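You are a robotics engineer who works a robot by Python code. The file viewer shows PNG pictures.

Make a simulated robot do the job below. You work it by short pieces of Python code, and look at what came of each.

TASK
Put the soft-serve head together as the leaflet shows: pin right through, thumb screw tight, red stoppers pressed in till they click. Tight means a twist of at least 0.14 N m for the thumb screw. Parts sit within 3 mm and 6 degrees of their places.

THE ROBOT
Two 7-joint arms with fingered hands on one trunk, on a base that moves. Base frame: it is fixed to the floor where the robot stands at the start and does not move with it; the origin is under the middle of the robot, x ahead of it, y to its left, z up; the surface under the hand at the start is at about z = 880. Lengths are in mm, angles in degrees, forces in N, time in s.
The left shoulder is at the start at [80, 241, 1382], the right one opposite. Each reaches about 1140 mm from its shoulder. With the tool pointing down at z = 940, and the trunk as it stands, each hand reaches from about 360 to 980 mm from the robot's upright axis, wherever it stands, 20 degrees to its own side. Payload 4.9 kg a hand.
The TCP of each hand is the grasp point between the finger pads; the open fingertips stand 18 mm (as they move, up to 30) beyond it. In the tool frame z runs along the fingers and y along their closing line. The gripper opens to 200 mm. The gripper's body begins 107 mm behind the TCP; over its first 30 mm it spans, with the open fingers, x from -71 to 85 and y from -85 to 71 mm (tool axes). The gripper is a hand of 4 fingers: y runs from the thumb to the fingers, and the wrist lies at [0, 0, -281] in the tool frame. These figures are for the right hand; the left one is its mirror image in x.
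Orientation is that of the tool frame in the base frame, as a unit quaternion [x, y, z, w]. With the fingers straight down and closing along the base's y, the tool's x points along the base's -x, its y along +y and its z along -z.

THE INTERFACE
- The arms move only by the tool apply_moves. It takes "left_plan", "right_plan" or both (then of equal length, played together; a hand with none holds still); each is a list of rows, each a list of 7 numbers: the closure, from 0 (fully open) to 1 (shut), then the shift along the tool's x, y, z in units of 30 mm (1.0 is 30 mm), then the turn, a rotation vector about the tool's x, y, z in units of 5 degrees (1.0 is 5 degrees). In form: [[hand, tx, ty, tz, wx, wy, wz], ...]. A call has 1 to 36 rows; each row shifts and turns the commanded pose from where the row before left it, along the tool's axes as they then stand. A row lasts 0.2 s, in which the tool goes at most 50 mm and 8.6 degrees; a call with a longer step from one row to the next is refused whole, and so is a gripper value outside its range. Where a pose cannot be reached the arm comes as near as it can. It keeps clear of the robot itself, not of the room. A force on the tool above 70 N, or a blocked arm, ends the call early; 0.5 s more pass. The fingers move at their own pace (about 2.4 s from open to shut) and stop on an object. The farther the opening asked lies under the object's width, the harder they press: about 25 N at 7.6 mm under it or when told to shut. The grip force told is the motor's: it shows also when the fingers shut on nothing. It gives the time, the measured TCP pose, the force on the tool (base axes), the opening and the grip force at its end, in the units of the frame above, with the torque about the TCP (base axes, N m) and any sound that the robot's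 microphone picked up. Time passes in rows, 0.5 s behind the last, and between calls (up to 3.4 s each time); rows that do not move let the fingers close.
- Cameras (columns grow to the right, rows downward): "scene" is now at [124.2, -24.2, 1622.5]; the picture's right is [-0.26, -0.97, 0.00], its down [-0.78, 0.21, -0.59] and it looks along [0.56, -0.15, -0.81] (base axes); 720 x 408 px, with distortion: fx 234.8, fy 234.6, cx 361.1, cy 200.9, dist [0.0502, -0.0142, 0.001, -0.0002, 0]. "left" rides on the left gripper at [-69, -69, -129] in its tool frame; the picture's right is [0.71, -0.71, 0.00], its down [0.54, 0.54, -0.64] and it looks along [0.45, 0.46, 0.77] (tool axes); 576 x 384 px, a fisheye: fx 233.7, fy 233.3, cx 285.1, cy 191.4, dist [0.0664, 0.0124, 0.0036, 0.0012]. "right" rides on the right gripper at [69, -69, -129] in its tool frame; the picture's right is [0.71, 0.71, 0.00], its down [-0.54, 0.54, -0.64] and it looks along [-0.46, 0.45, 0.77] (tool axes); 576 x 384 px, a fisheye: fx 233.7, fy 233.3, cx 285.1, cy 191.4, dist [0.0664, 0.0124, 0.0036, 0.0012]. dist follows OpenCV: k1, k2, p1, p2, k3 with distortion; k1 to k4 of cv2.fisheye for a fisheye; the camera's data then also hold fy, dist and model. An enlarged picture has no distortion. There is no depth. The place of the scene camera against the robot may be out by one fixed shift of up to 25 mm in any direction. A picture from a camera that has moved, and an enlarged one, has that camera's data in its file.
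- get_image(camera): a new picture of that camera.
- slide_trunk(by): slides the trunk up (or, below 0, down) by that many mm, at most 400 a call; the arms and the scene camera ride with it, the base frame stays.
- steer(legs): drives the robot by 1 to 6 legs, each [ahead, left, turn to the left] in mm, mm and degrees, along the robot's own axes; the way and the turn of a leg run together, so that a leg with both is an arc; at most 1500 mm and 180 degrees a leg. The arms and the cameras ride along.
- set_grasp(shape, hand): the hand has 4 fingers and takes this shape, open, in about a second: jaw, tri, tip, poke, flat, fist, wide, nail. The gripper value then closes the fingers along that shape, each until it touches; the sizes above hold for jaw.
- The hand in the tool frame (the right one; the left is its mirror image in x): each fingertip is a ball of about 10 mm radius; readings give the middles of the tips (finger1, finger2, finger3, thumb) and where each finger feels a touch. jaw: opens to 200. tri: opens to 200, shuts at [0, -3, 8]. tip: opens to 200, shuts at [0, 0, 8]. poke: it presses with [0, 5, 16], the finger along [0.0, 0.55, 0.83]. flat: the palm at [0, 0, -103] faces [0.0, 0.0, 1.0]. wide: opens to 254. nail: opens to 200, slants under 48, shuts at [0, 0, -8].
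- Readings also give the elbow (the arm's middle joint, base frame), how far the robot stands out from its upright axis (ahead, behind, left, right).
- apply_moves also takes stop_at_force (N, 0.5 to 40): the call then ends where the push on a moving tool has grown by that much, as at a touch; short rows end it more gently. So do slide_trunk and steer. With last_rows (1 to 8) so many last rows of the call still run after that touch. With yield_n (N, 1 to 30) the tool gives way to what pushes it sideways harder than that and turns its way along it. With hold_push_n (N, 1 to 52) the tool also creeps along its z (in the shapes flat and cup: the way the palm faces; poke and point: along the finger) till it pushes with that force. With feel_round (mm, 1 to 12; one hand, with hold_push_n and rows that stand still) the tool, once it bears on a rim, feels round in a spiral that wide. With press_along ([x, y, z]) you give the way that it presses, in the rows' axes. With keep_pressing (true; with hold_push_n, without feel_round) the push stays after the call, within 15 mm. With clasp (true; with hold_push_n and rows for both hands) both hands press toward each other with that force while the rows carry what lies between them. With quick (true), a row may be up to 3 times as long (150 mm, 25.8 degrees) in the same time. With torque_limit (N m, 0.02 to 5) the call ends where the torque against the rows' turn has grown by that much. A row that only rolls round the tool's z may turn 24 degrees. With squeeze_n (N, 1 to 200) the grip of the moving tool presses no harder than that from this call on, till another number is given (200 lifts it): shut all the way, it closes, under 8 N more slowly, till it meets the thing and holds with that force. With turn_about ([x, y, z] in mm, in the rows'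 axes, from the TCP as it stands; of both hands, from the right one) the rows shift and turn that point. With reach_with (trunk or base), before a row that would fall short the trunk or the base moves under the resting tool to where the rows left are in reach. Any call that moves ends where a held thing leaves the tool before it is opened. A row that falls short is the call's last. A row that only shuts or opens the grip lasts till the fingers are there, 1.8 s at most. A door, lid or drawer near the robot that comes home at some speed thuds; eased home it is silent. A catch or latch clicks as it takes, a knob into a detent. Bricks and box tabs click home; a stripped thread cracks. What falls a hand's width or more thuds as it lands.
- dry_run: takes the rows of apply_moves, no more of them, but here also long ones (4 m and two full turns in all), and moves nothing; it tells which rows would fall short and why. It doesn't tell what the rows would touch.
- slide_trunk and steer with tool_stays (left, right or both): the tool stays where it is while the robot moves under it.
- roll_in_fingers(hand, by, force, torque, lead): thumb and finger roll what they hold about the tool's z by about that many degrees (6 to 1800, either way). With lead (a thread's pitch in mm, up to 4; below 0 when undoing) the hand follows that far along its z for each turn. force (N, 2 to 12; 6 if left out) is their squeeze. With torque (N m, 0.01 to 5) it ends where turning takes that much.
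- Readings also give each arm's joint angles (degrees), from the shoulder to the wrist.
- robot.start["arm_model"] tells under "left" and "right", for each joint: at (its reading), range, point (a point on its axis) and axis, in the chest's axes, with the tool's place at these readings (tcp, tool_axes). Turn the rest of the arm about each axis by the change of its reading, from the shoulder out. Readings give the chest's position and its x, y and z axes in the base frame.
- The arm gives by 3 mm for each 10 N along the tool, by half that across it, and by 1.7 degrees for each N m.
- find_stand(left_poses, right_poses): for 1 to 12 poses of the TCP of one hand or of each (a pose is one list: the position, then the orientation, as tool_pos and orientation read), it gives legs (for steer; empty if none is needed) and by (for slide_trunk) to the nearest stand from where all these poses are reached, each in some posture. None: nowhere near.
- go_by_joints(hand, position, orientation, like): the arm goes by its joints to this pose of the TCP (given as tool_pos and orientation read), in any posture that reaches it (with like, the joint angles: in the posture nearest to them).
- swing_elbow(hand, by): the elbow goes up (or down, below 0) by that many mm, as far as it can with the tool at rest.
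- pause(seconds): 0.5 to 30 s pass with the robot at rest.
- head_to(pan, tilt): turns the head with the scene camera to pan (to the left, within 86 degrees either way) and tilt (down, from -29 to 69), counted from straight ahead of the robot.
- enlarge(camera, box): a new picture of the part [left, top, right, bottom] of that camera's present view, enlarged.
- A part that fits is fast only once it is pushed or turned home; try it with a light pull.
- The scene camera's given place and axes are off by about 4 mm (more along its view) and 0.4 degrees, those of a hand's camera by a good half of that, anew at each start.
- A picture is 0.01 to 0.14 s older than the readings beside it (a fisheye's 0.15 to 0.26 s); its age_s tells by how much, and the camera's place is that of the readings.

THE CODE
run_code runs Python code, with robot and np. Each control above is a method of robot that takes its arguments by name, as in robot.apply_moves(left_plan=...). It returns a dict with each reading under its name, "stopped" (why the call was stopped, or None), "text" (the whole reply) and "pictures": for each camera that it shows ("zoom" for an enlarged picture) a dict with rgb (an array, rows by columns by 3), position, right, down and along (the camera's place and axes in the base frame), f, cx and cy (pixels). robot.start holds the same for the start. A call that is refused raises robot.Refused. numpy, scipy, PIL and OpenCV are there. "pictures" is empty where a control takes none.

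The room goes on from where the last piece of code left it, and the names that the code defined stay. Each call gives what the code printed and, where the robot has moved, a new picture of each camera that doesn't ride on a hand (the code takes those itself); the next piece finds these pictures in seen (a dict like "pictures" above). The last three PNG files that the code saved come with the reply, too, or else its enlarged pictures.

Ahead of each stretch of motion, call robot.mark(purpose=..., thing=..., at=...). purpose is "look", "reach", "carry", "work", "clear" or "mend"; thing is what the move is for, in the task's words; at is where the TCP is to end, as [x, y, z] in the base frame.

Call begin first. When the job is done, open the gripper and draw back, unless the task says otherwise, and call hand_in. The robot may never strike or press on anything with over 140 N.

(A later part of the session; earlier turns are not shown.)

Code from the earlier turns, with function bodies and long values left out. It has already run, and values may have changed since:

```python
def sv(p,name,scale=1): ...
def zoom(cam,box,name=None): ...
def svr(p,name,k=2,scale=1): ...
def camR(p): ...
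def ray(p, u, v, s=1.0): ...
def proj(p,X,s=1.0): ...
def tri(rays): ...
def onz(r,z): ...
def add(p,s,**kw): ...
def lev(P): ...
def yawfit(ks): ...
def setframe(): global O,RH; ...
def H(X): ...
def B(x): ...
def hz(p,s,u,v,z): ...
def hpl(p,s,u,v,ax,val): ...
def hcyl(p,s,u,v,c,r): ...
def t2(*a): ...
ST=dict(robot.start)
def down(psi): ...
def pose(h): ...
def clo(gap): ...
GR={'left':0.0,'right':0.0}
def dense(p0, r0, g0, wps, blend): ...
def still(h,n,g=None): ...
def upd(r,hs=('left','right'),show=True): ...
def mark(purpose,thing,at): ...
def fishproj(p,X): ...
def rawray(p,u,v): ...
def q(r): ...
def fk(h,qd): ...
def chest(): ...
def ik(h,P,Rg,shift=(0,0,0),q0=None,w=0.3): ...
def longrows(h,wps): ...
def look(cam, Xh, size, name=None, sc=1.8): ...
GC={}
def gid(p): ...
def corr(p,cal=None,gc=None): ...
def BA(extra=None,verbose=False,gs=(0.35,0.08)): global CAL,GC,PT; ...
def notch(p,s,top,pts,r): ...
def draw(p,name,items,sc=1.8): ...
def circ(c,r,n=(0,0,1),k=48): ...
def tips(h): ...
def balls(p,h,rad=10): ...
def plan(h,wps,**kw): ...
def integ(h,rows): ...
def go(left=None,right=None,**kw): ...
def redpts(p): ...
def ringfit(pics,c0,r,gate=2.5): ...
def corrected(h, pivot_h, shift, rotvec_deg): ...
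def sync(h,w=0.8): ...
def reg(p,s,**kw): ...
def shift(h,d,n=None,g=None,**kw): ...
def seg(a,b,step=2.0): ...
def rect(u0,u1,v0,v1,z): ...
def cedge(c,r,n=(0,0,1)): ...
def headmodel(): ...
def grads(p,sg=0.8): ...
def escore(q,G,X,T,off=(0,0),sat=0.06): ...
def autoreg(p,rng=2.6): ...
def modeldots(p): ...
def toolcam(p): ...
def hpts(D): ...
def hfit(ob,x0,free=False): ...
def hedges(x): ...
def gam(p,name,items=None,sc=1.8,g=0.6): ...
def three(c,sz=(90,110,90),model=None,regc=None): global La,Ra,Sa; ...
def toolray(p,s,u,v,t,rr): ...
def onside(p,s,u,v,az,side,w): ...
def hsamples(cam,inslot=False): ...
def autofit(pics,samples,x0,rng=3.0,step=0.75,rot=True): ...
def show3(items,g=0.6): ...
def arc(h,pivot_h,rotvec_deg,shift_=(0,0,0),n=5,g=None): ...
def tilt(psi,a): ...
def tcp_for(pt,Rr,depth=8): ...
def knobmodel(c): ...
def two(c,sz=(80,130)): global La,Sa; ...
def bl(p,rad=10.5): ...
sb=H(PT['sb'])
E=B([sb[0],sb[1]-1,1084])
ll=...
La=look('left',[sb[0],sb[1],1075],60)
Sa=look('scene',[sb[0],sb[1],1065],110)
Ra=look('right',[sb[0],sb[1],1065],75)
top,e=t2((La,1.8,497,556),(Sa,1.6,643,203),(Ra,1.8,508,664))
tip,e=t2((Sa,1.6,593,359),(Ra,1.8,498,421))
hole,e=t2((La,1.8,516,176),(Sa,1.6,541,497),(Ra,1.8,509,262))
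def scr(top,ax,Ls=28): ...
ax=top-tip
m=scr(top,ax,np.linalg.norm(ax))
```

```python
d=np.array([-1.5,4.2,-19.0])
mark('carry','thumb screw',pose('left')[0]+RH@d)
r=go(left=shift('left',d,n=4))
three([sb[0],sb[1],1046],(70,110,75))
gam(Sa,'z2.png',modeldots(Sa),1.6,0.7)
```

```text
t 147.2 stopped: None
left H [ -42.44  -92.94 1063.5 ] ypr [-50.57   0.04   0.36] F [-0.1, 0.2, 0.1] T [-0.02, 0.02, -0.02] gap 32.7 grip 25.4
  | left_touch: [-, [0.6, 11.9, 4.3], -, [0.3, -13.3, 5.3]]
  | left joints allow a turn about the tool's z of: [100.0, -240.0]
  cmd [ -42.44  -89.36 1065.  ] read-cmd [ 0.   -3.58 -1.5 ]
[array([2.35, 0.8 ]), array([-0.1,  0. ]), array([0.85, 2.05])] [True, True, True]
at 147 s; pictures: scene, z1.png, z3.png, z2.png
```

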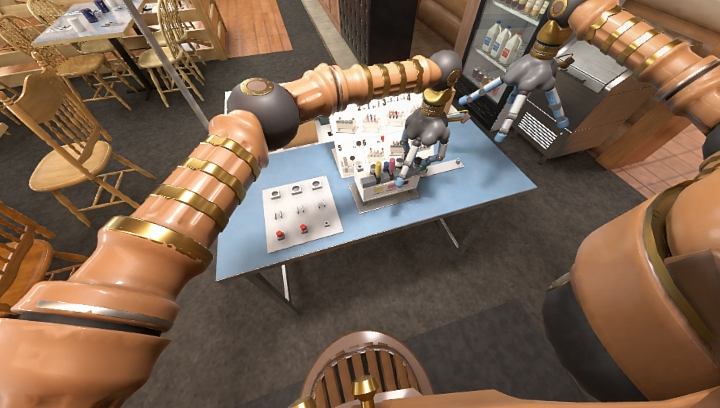

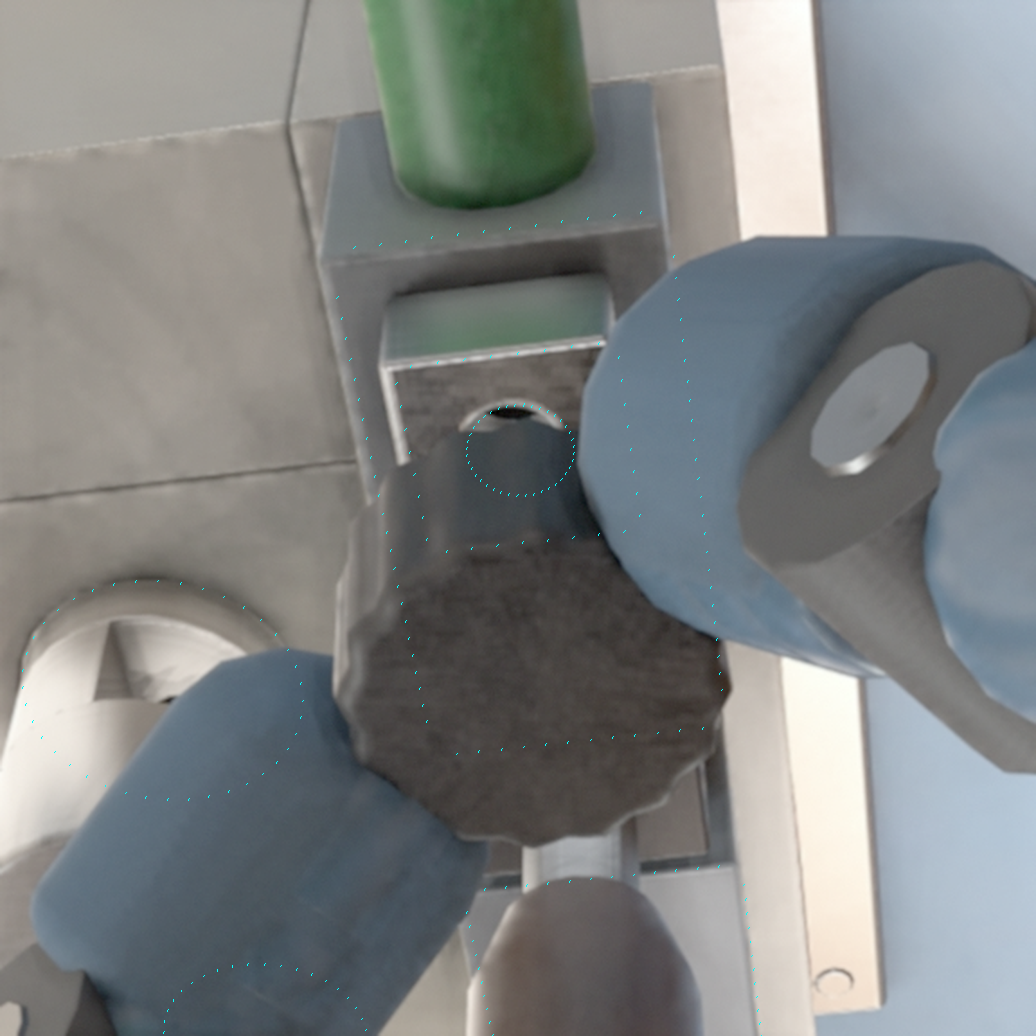

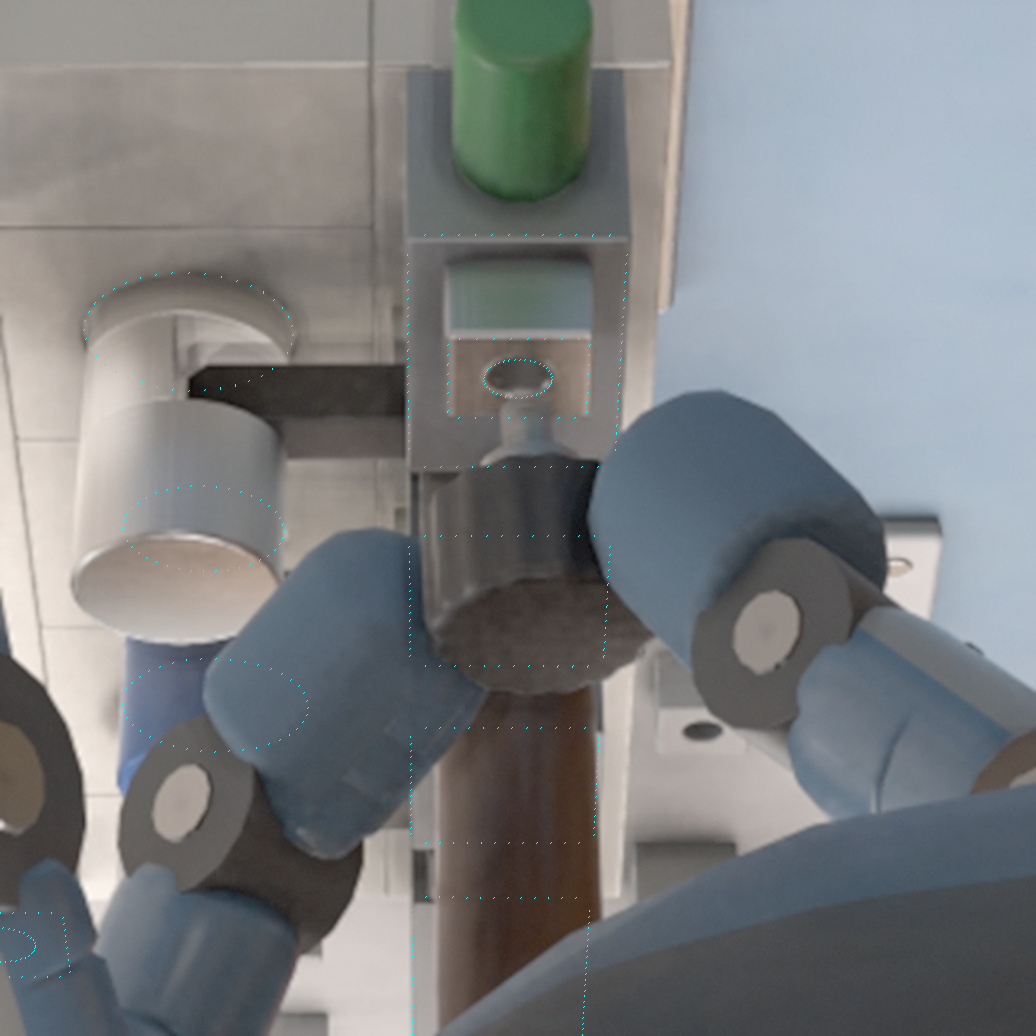

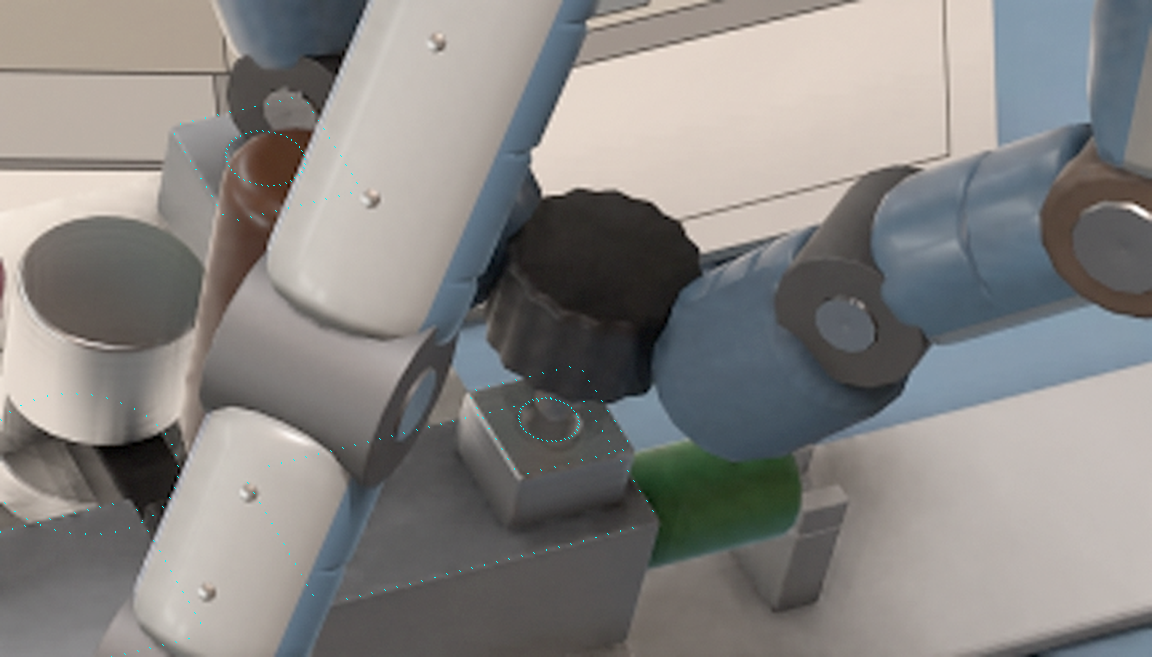

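```python
top,e=t2((La,1.8,533,690),(Sa,1.6,602,255),(Ra,1.8,538,632)); print(top,e)
tip,e=t2((Sa,1.6,554,408),(Ra,1.8,525,405)); print(tip,e)
hole,e=t2((Sa,1.6,549,422),(Ra,1.8,518.5,378)); print(hole,e)
print(hpl(Ra,1.8,526,420,1,-92.6), hpl(Ra,1.8,538,632,1,-93))
Sz=look('scene',[sb[0],sb[1],1040],50); gam(Sz,'z1.png',[],1.6,0.6)
```

```text
[ -42.2   -93.56 1066.37] [0.65, 0.31, 0.57]
[ -41.67  -92.21 1038.83] [0.06, 0.06]
[ -41.    -92.45 1035.53] [0.08, 0.08]
[ -41.69  -92.6  1041.  ] [ -42.52  -93.   1066.62]
at 147 s; pictures: z1.png
```

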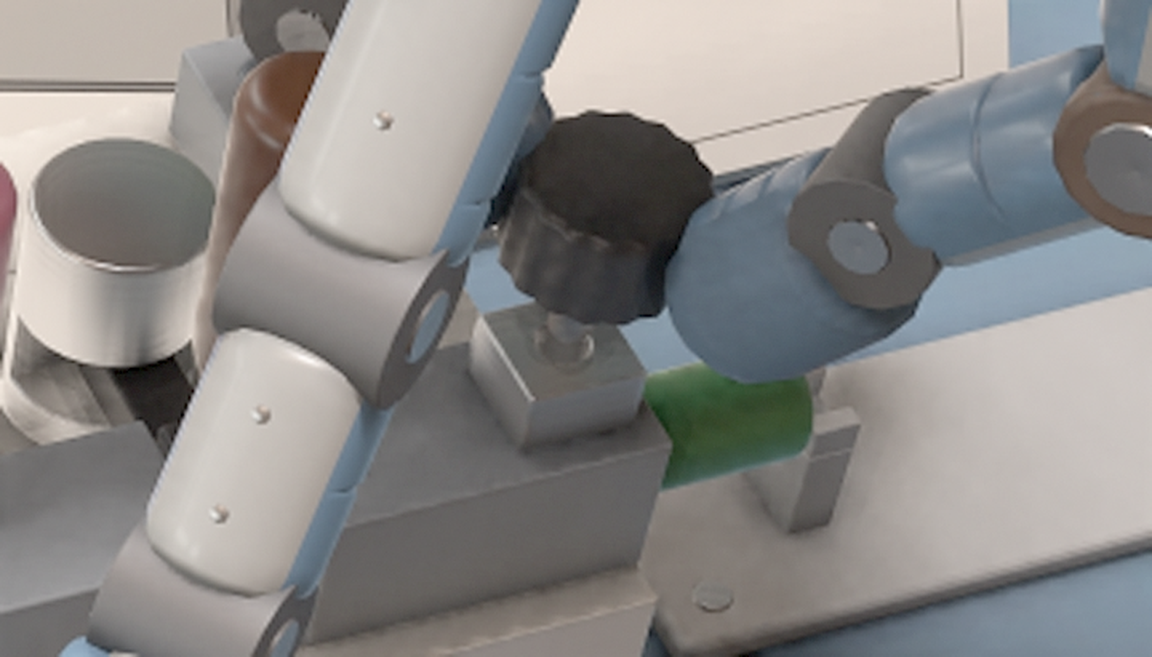

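```python
rows=shift('left',[0.8,0.1,-1.2],n=1)+[[GR['left'],0,0,1.2/30,0,0,0] for _ in range(11)]
mark('carry','thumb screw',pose('left')[0]+RH@np.array([0.8,0.1,-7]))
r=go(left=rows,stop_at_force=3)
print(ST['left_fingertips'])
three([sb[0],sb[1],1044],(70,110,75))
gam(Sa,'z2.png',[],1.6,0.7)
```

```text
t 149.1 stopped: stopped in row 7 (left hand): the force on the tool changed by as much as was asked; the commanded pose now lies on the row's line, as far along as the tool got
left H [ -42.02  -92.66 1056.6 ] ypr [-50.41   0.04   0.36] F [3.9, 1.6, 1.5] T [0.0, 0.02, 0.01] gap 32.2 grip 25.0
  | left_touch: [-, [0.9, 13.3, 5.3], -, [0.0, -10.7, 4.4]]
  | left joints allow a turn about the tool's z of: [100.0, -240.0]
  | stopped in row 7 (left hand): the force on the tool changed by as much as was asked; the commanded pose now lies on the row's line, as far along as the tool got
  resync; planned end [ -41.64  -89.26 1050.6 ]
  cmd [ -42.02  -92.66 1056.6 ] read-cmd [0. 0. 0.]
[[-116.0, 0.1, 7.2], [-0.1, 20.1, 4.3], [127.0, -0.1, 1.8], [-0.4, -17.7, 3.3]]
[array([0.85, 1.2 ]), array([-0.05,  0.3 ]), array([ 0.2, -0.6])] [True, True, True]
at 149 s; pictures: scene, z1.png, z3.png, z2.png
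```

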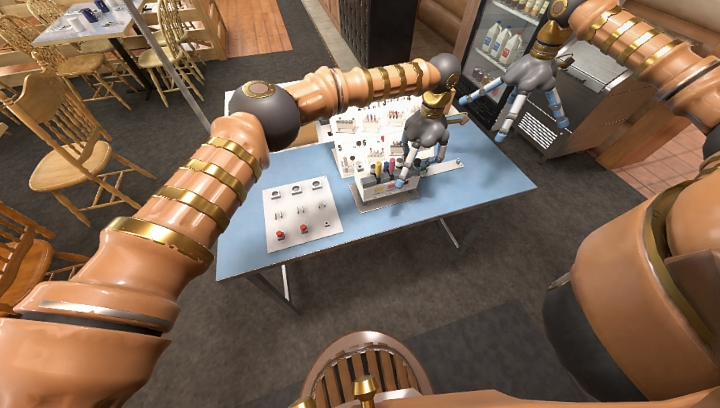

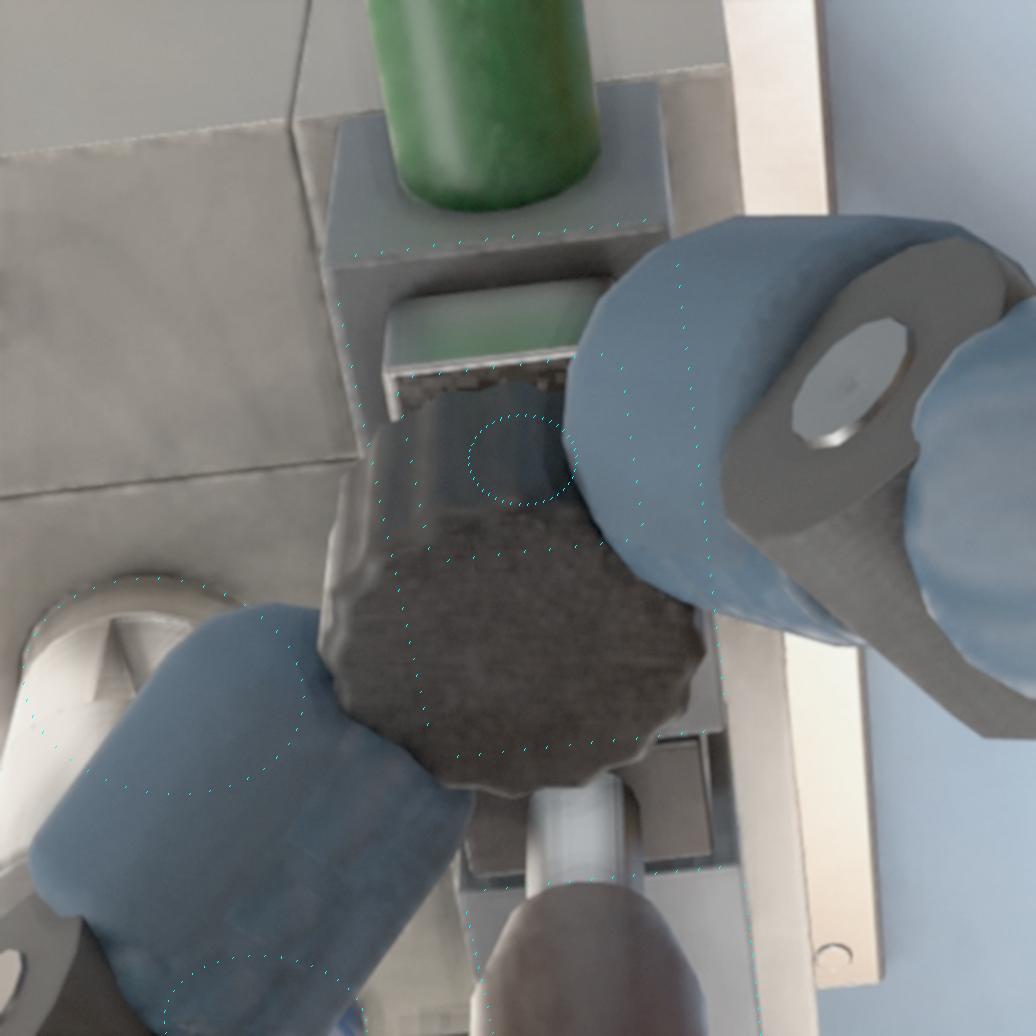

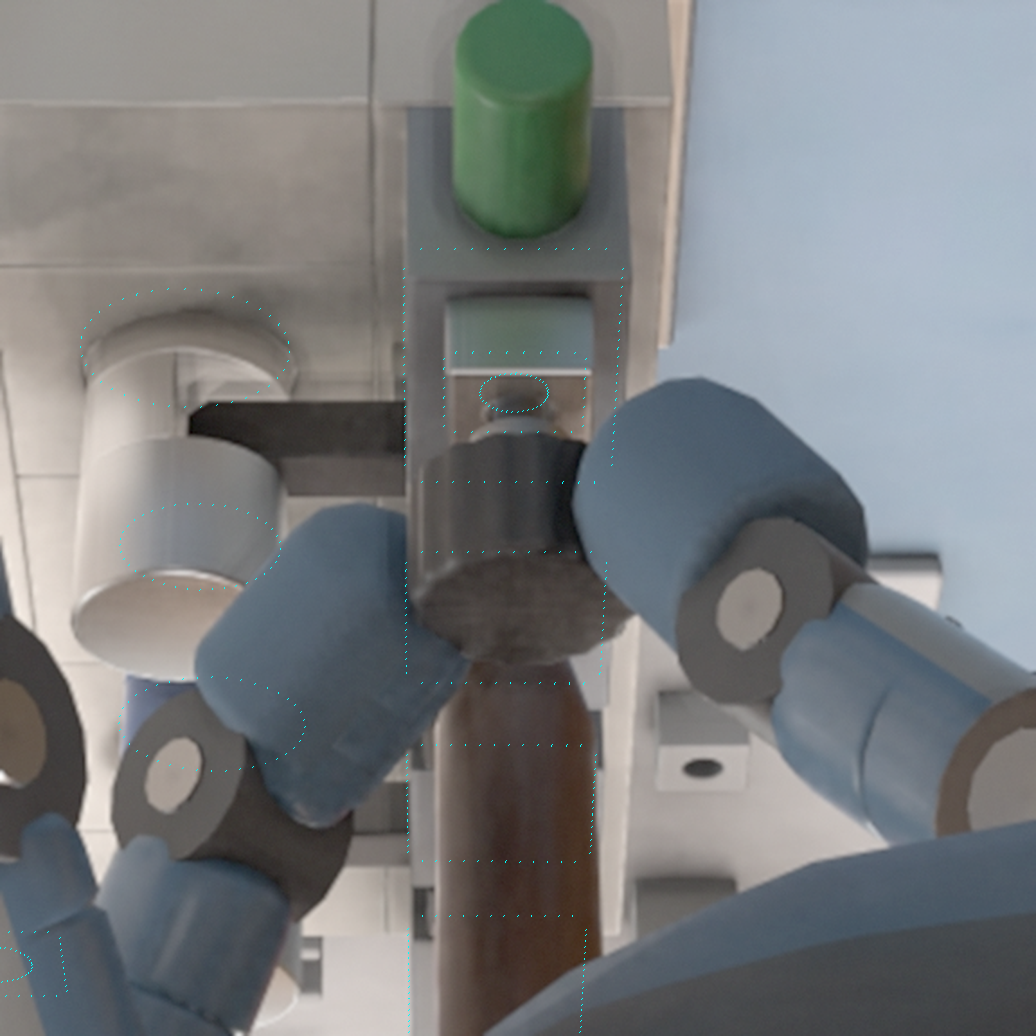

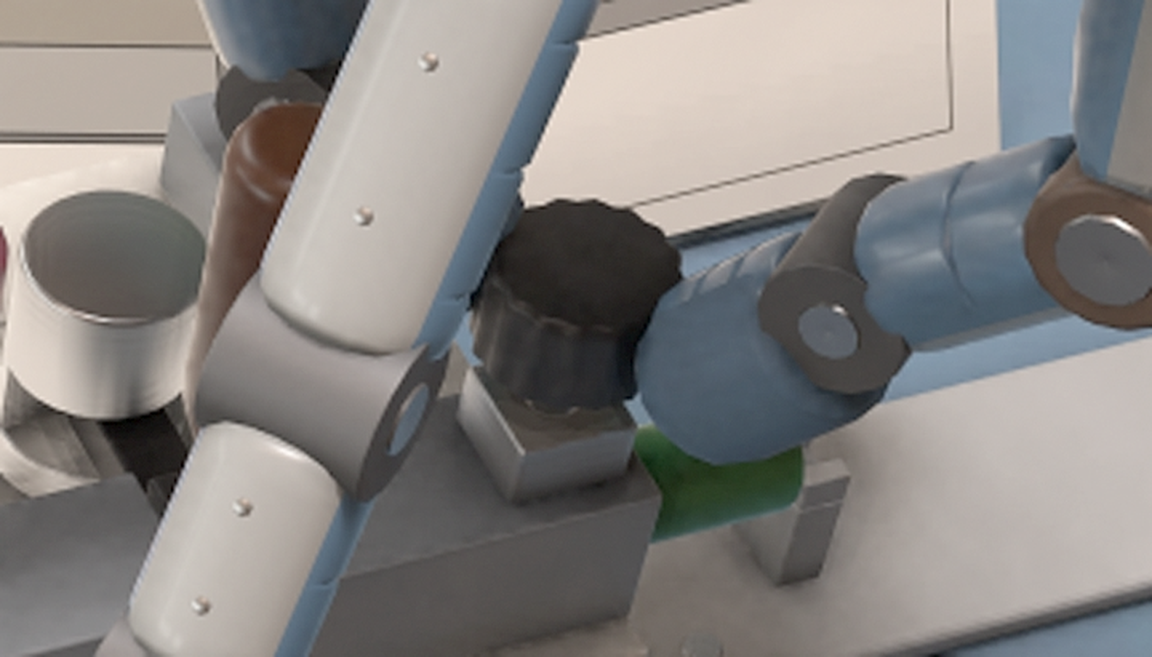

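```python
top0,e=t2((La,1.8,511,645),(Sa,1.6,584,264)); print(top0,e)
mark('work','thumb screw',pose('left')[0]+RH@np.array([1.2,0.8,-4]))
r=go(left=shift('left',[1.2,0.8,0],n=1))
r=robot.roll_in_fingers(hand='left',by=360,force=6,torque=0.06,lead=1.0); upd(r,['left'])
print(ST['left_fingertips'])
three([sb[0],sb[1],1044],(70,110,75))
gam(Sa,'z2.png',[],1.6,0.7)
```

```text
[ -39.97  -93.12 1058.3 ] [0.42, 0.42]
t 149.5 stopped: None
left H [ -42.11  -92.35 1056.6 ] ypr [-50.41   0.04   0.36] F [3.9, -0.4, 0.5] T [-0.03, -0.01, 0.01] gap 32.2 grip 25.0
  | left_touch: [-, [-0.4, 13.1, 5.1], -, [-0.5, -11.0, 4.3]]
  | left joints allow a turn about the tool's z of: [100.0, -240.0]
  cmd [ -40.82  -91.86 1056.6 ] read-cmd [-1.29 -0.5   0.  ]
t 189.2 stopped: the arm has no room for the strokes
left H [ -40.09  -91.83 1059.  ] ypr [-128.41    1.38   -0.22] F [-1.8, 0.3, -0.1] T [0.03, 0.02, 0.04] gap 18.7 grip 6.2
  | left_touch: [-, [2.0, 12.8, 7.8], -, [-0.3, -11.8, 9.2]]
  | fingers rolled: 140.0
  | strokes: 5
  | stopped: the arm has no room for the strokes
[[-115.5, 0.4, 6.3], [1.1, 20.1, 9.0], [116.5, -0.3, 5.7], [0.4, -18.8, 7.2]]
[array([ 0.  , -0.95]), array([-0.15,  0.  ]), array([0.6, 2.3])] [True, True, True]
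at 189 s; pictures: scene, z1.png, z3.png, z2.png
```

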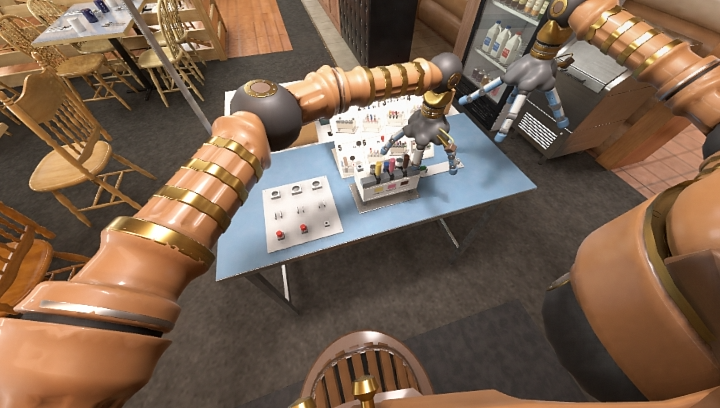

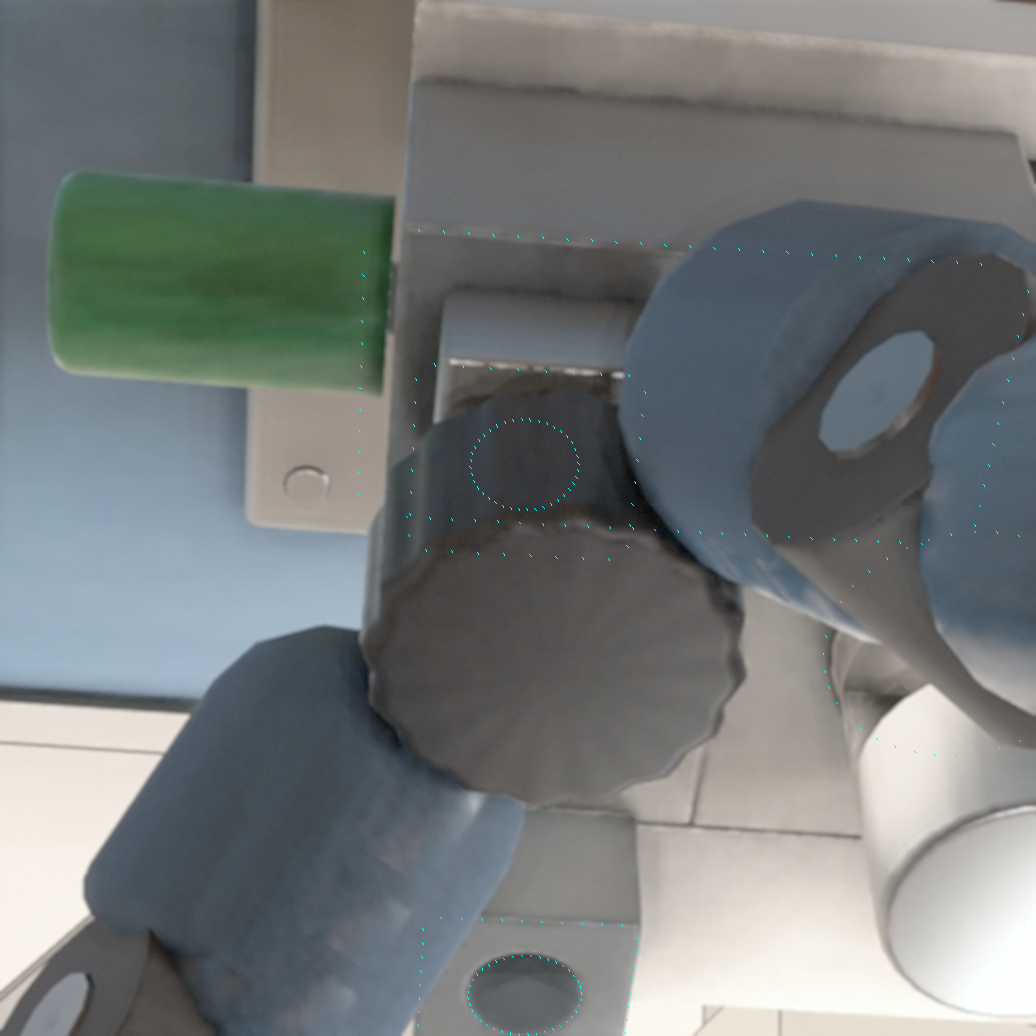

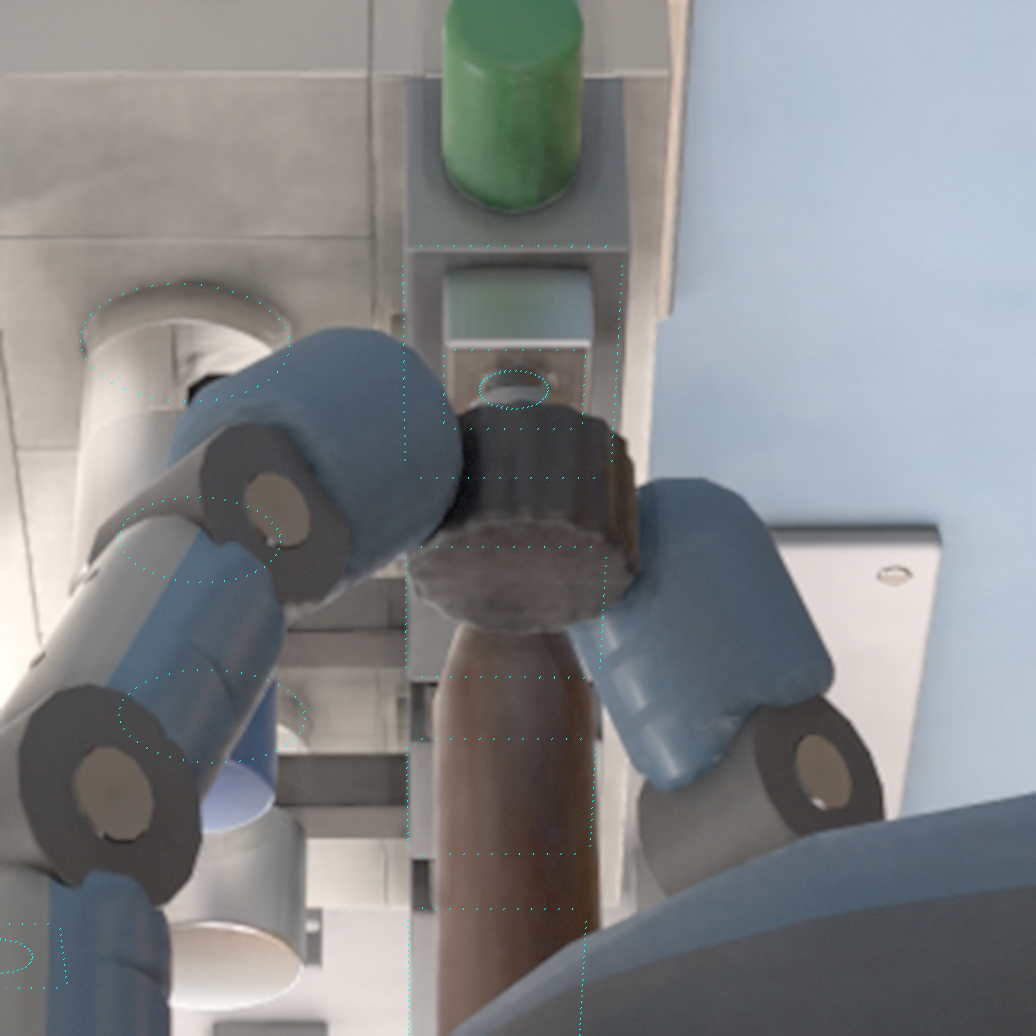

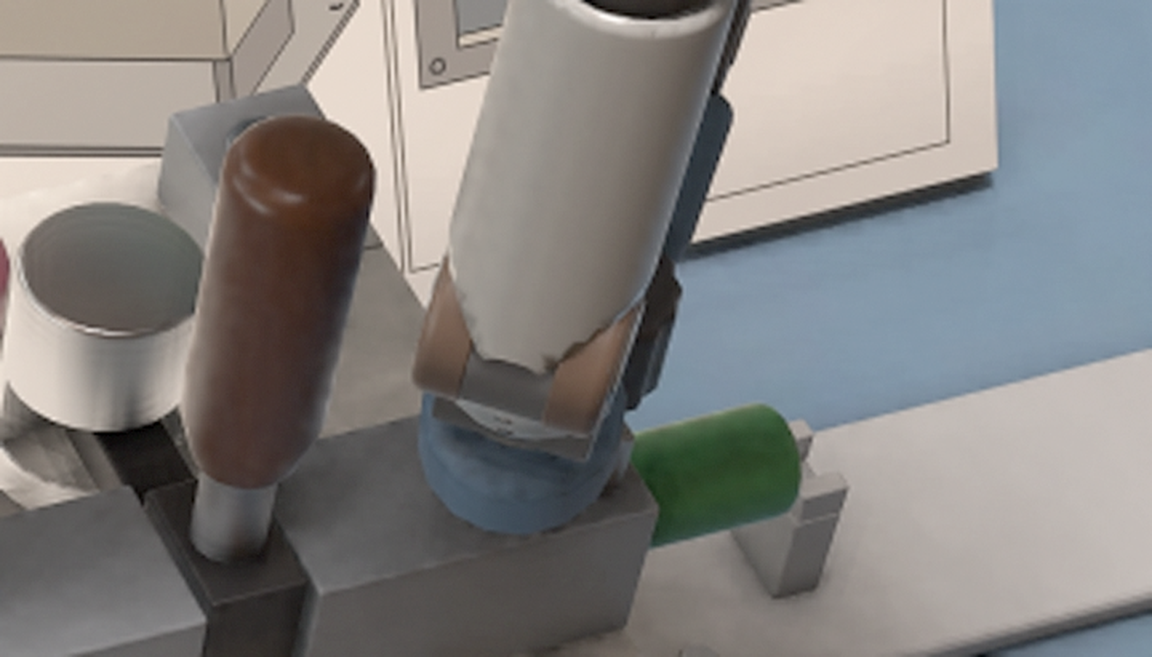

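```python
print(ST['text'])
S=look('scene',[-25,-10,1045],260); print(autoreg(S,3)); gam(S,'z1.png',modeldots(S),1.6,0.8)
R=look('right',[-25,-40,1050],200); print(autoreg(R,3.4)); gam(R,'z2.png',modeldots(R),1.8,0.8)
L=look('left',[-35,-30,1045],190); gam(L,'z3.png',modeldots(L),1.8,0.8)
print([H(t) for t in tips('left')])
```

```text
clock: 189.2
left_tool_pos: [622.4, -347.2, 1059.0]
left_orientation: [0.9, 0.435, 0.01, -0.007]
left_force: [-1.8, 0.3, -0.1]
left_torque: [0.03, 0.02, 0.04]
left_finger_gap: 18.7
left_grip_force: 6.2
left_shape: tip
left_fingertips: [[-115.5, 0.4, 6.3], [1.1, 20.1, 9.0], [116.5, -0.3, 5.7], [0.4, -18.8, 7.2]]
left_touch: [-, [2.0, 12.8, 7.8], -, [-0.3, -11.8, 9.2]]
left_joint angles: [-20.6, 90.1, -97.2, 57.2, -87.1, 84.6, -140.7]
left_elbow: [486.5, 44.0, 1379.3]
right_tool_pos: [643.0, -640.9, 1150.1]
right_orientation: [-0.398, 0.917, -0.002, 0.002]
right_force: [-0.4, -0.5, 0.6]
right_torque: [-0.01, 0.01, -0.02]
right_finger_gap: 198.9
right_grip_force: 0.1
right_shape: tip
right_fingertips: [[145.9, -0.4, -12.9], [0.5, 110.1, 7.9], [-143.3, 0.5, -11.1], [-0.5, -110.2, 8.1]]
right_joint angles: [76.1, 86.8, -80.2, 86.5, 85.8, -99.1, -127.2]
right_elbow: [228.9, -663.5, 1366.6]
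trunk travel left (down, up): [-403.0, 437.0]
robot x, y, heading: [0.6, -0.5, 0.1]
stands out: [758.0, 300.0, 336.0, 770.0]
chest position: [7.2, -3.9, 1389.4]
chest axes: [[1.0, 0.0, -0.0044], [0.0, 1.0, 0.0038], [0.0044, -0.0038, 1.0]]
head pan, tilt: [-15.1, 53.9]
fingers rolled: 140.0
strokes: 5
stopped: the arm has no room for the strokes
[-0.05  0.3 ]
[0.95 2.35]
[array([-114.94, -179.55, 1049.92]), array([ -24.01, -103.9 , 1049.95]), array([  35.64,   -3.17, 1056.11]), array([ -54.  ,  -79.13, 1051.89])]
at 189 s; pictures: z1.png, z2.png, z3.png
```

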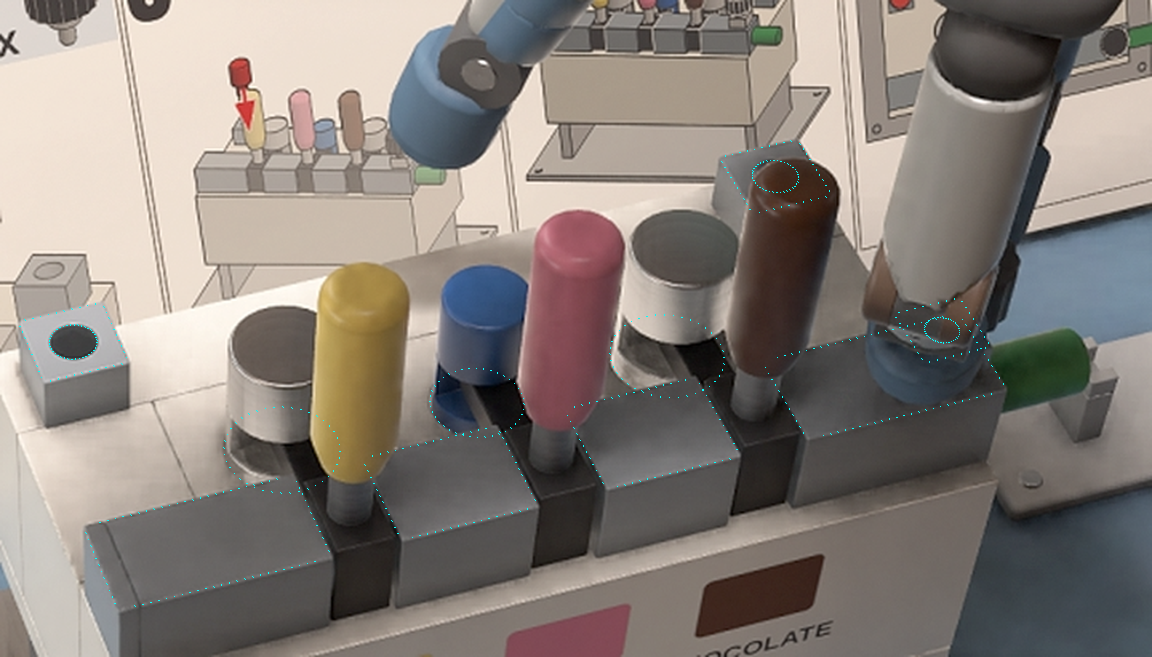

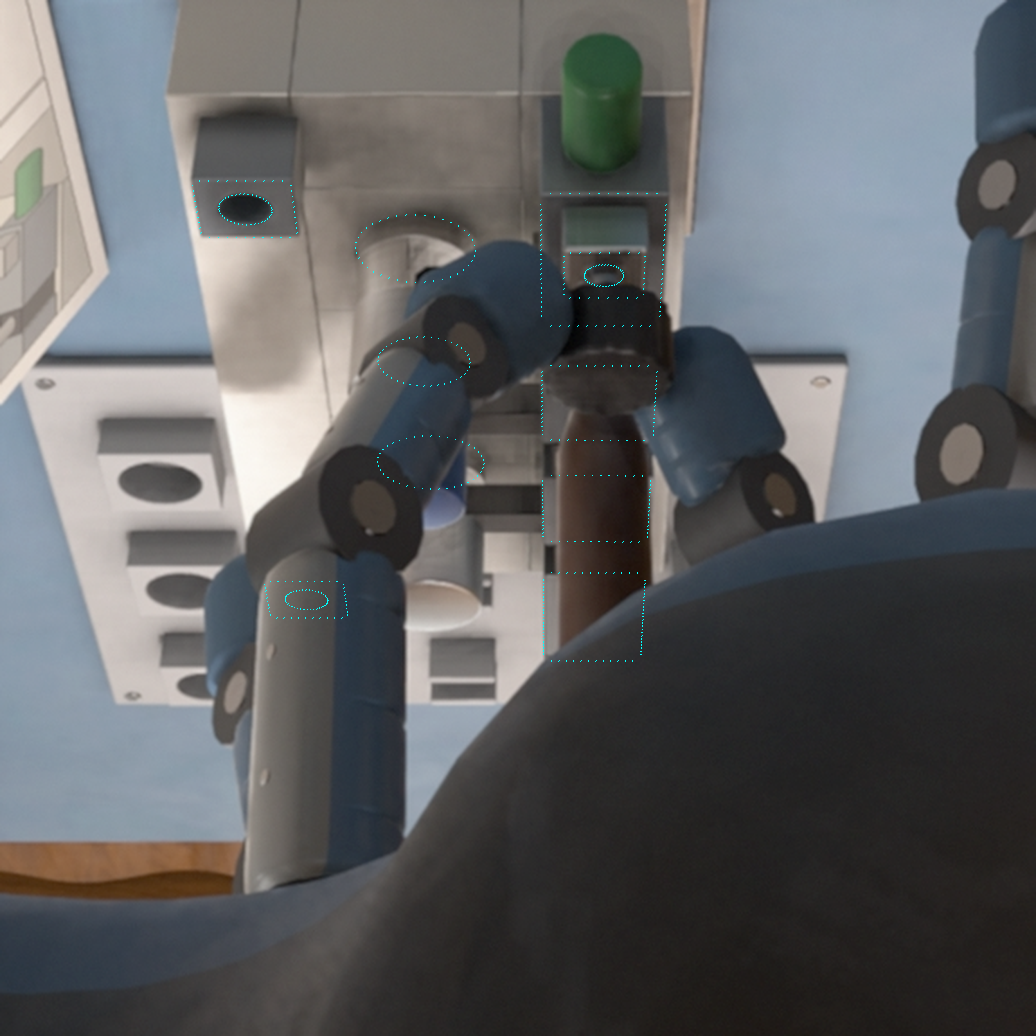

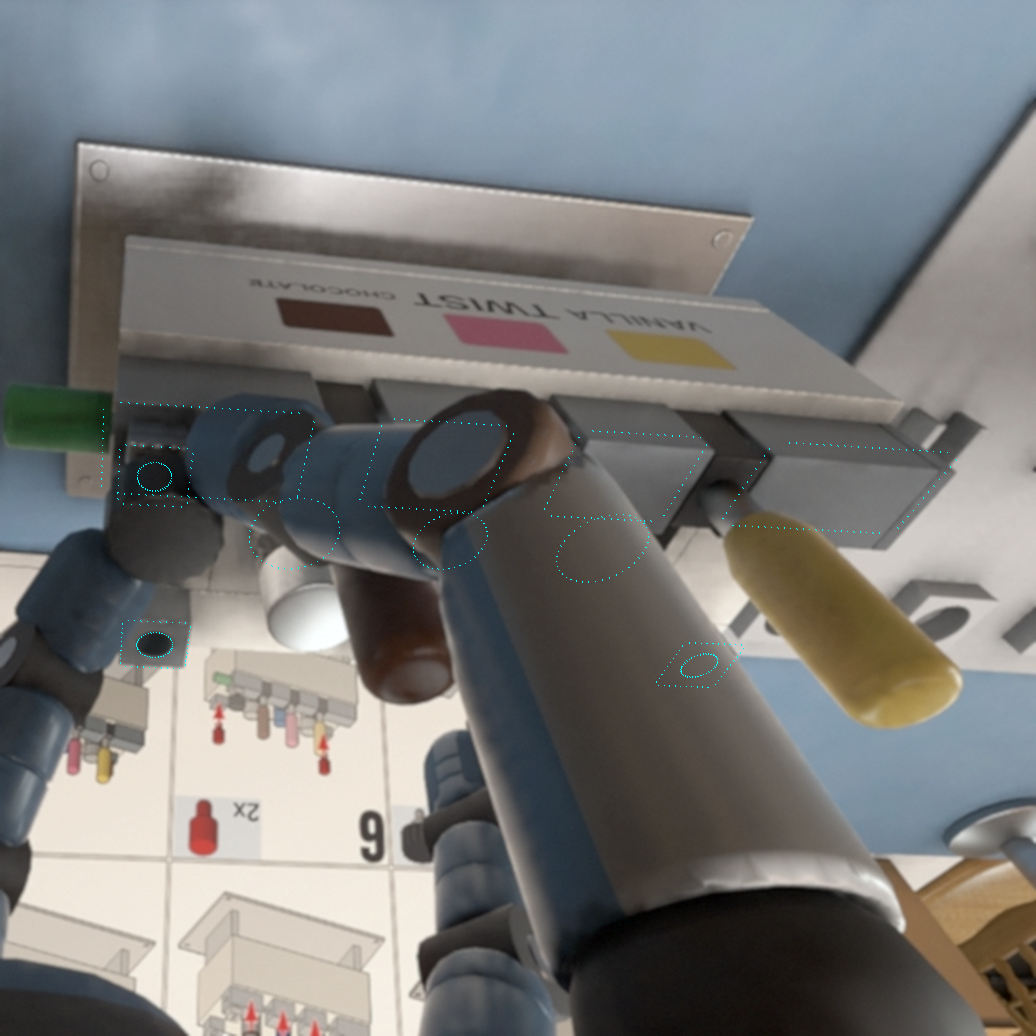

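```python
for nm,uv in dict(yellow=(364,289),pink=(579,237),brown=(794,185)).items(): print(nm,hz(S,1.6,*uv,1091))
for nm,uv in dict(pL=(282,349),pM=(486,298),pR=(684,250)).items(): print(nm,hz(S,1.6,*uv,1037),hpl(S,1.6,*uv,0,0))
La=look('left',[sb[0],sb[1]-8,1036],80); Ra=look('right',[sb[0],sb[1],1040],60)
reg0=None
gam(La,'z1.png',modeldots(La),1.8,0.6); gam(Ra,'z2.png',modeldots(Ra),1.8,0.6)
```

```text
yellow [ -40.03   47.5  1091.  ]
pink [ -39.62    0.06 1091.  ]
brown [ -39.21  -48.43 1091.  ]
pL [  -2.02   50.17 1037.  ] [   0.     49.4  1034.77]
pM [  -1.24    1.32 1037.  ] [   0.      0.73 1035.63]
pR [  -0.91  -46.93 1037.  ] [   0.    -47.45 1035.99]
at 189 s; pictures: z1.png, z2.png
```

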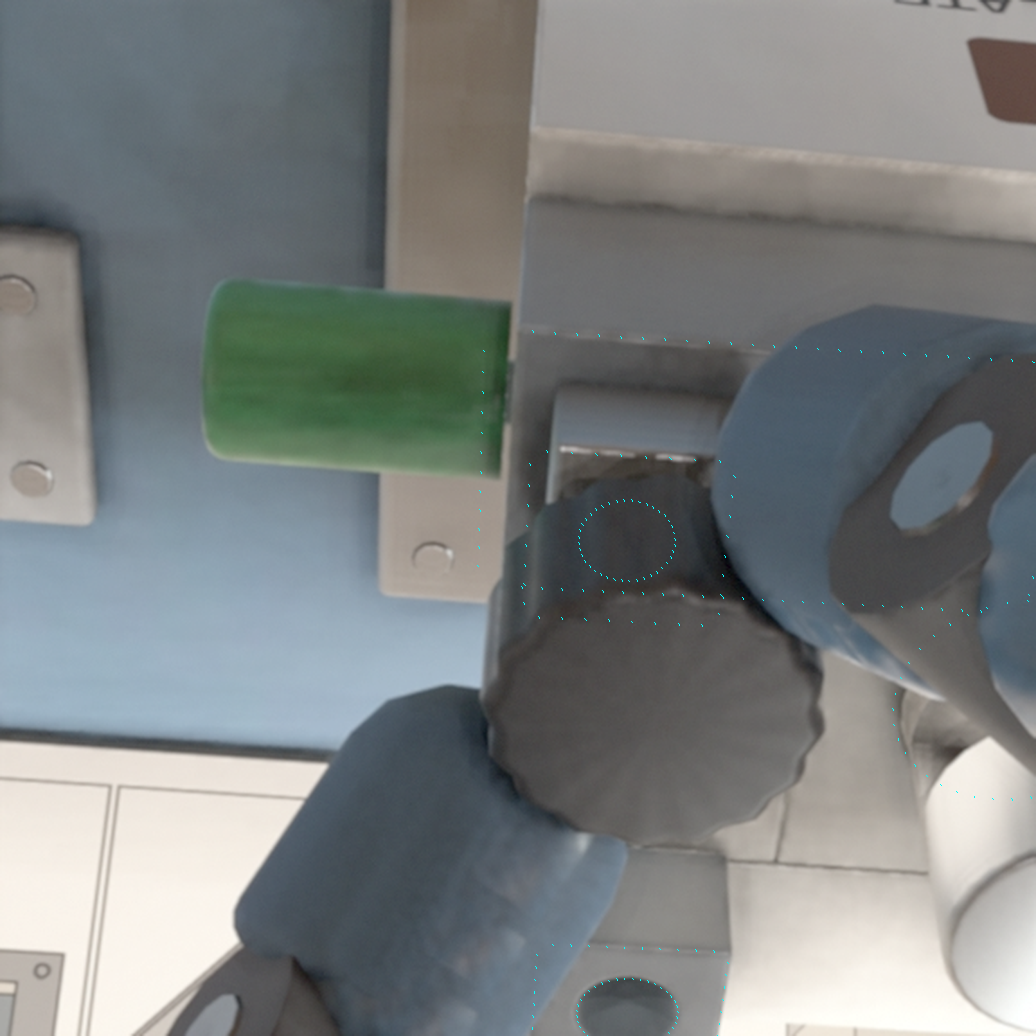

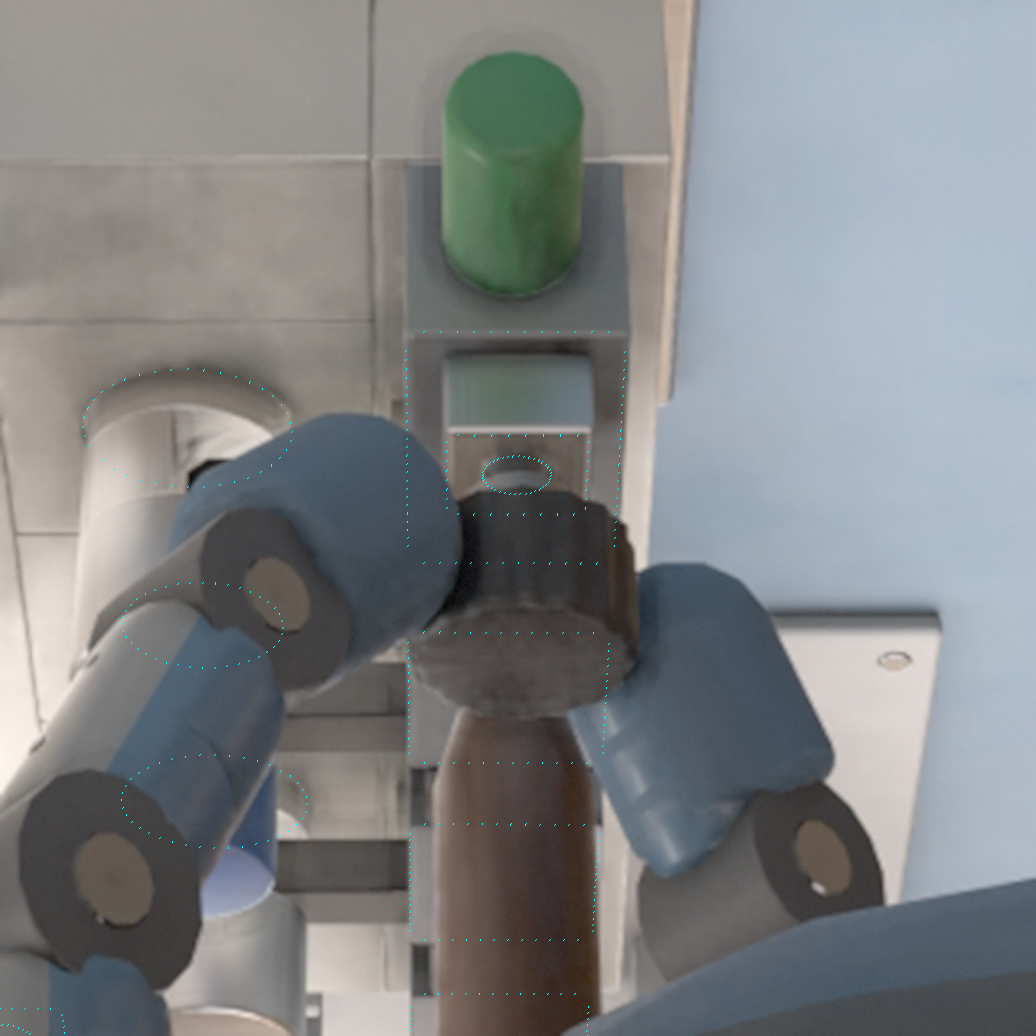

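```python
print(t2((La,1.8,652,718),(Ra,1.8,526,660)))
print(hpl(Ra,1.8,526,718,1,-92.56+12.3),hpl(Ra,1.8,520,471,1,-92.56-5.5),hpl(Ra,1.8,526,487,1,-92.56-12.3))
print(hpl(La,1.8,660,846,0,-40.94+12.3),hpl(La,1.8,625,474,0,-40.94-12.3))
print(robot.start['arm_model']['left'])
S=look('scene',[-40,-90,1110],420); gam(S,'z1.png',[],1.6,0.8)
R=look('right',[-40,-90,1090],330); gam(R,'z2.png',[],1.8,0.8)
p=robot.get_image(camera='left')['pictures']['left']; sv(p,'z3.png',2)
```

```text
(array([ -41.14,  -91.01, 1057.99]), [0.58, 0.58])
[ -41.72  -80.26 1058.42] [ -41.11  -98.06 1038.63] [ -41.57 -104.86 1044.85]
[ -28.64  -89.3  1058.83] [ -53.24  -93.53 1045.25]
{'at': [34.66, 103.57, -81.93, 86.52, -76.99, 98.51, -36.2], 'range': [[-107.0, 107.0], [-66.0, 124.0], [-147.0, 147.0], [2.0, 147.0], [-164.0, 164.0], [-115.0, 115.0], [-172.0, 172.0]], 'point': [[72.1, 241.9, 106.7], [72.6, 241.8, -3.6], [179.8, 316.0, 28.4], [451.8, 454.6, 108.8], [560.5, 374.1, 138.7], [724.0, 150.2, 182.0], [724.7, 150.1, 112.0]], 'axis': [[-0.0053, 0.0006, 1.0], [0.5686, -0.8226, 0.0036], [-0.7984, -0.5529, -0.2385], [0.276, 0.016, -0.961], [-0.5827, 0.7979, -0.1541], [0.8069, 0.5907, 0.0074], [-0.0096, 0.0006, 1.0]], 'slides': [False, False, False, False, False, False, False], 'tcp': [726.7, 150.0, -98.7], 'tool_axes': [[-1.0, 0.0, -0.0096], [0.0, 1.0, -0.0006], [0.0096, -0.0006, -1.0]]}
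at 189 s; pictures: z1.png, z2.png, z3.png
```

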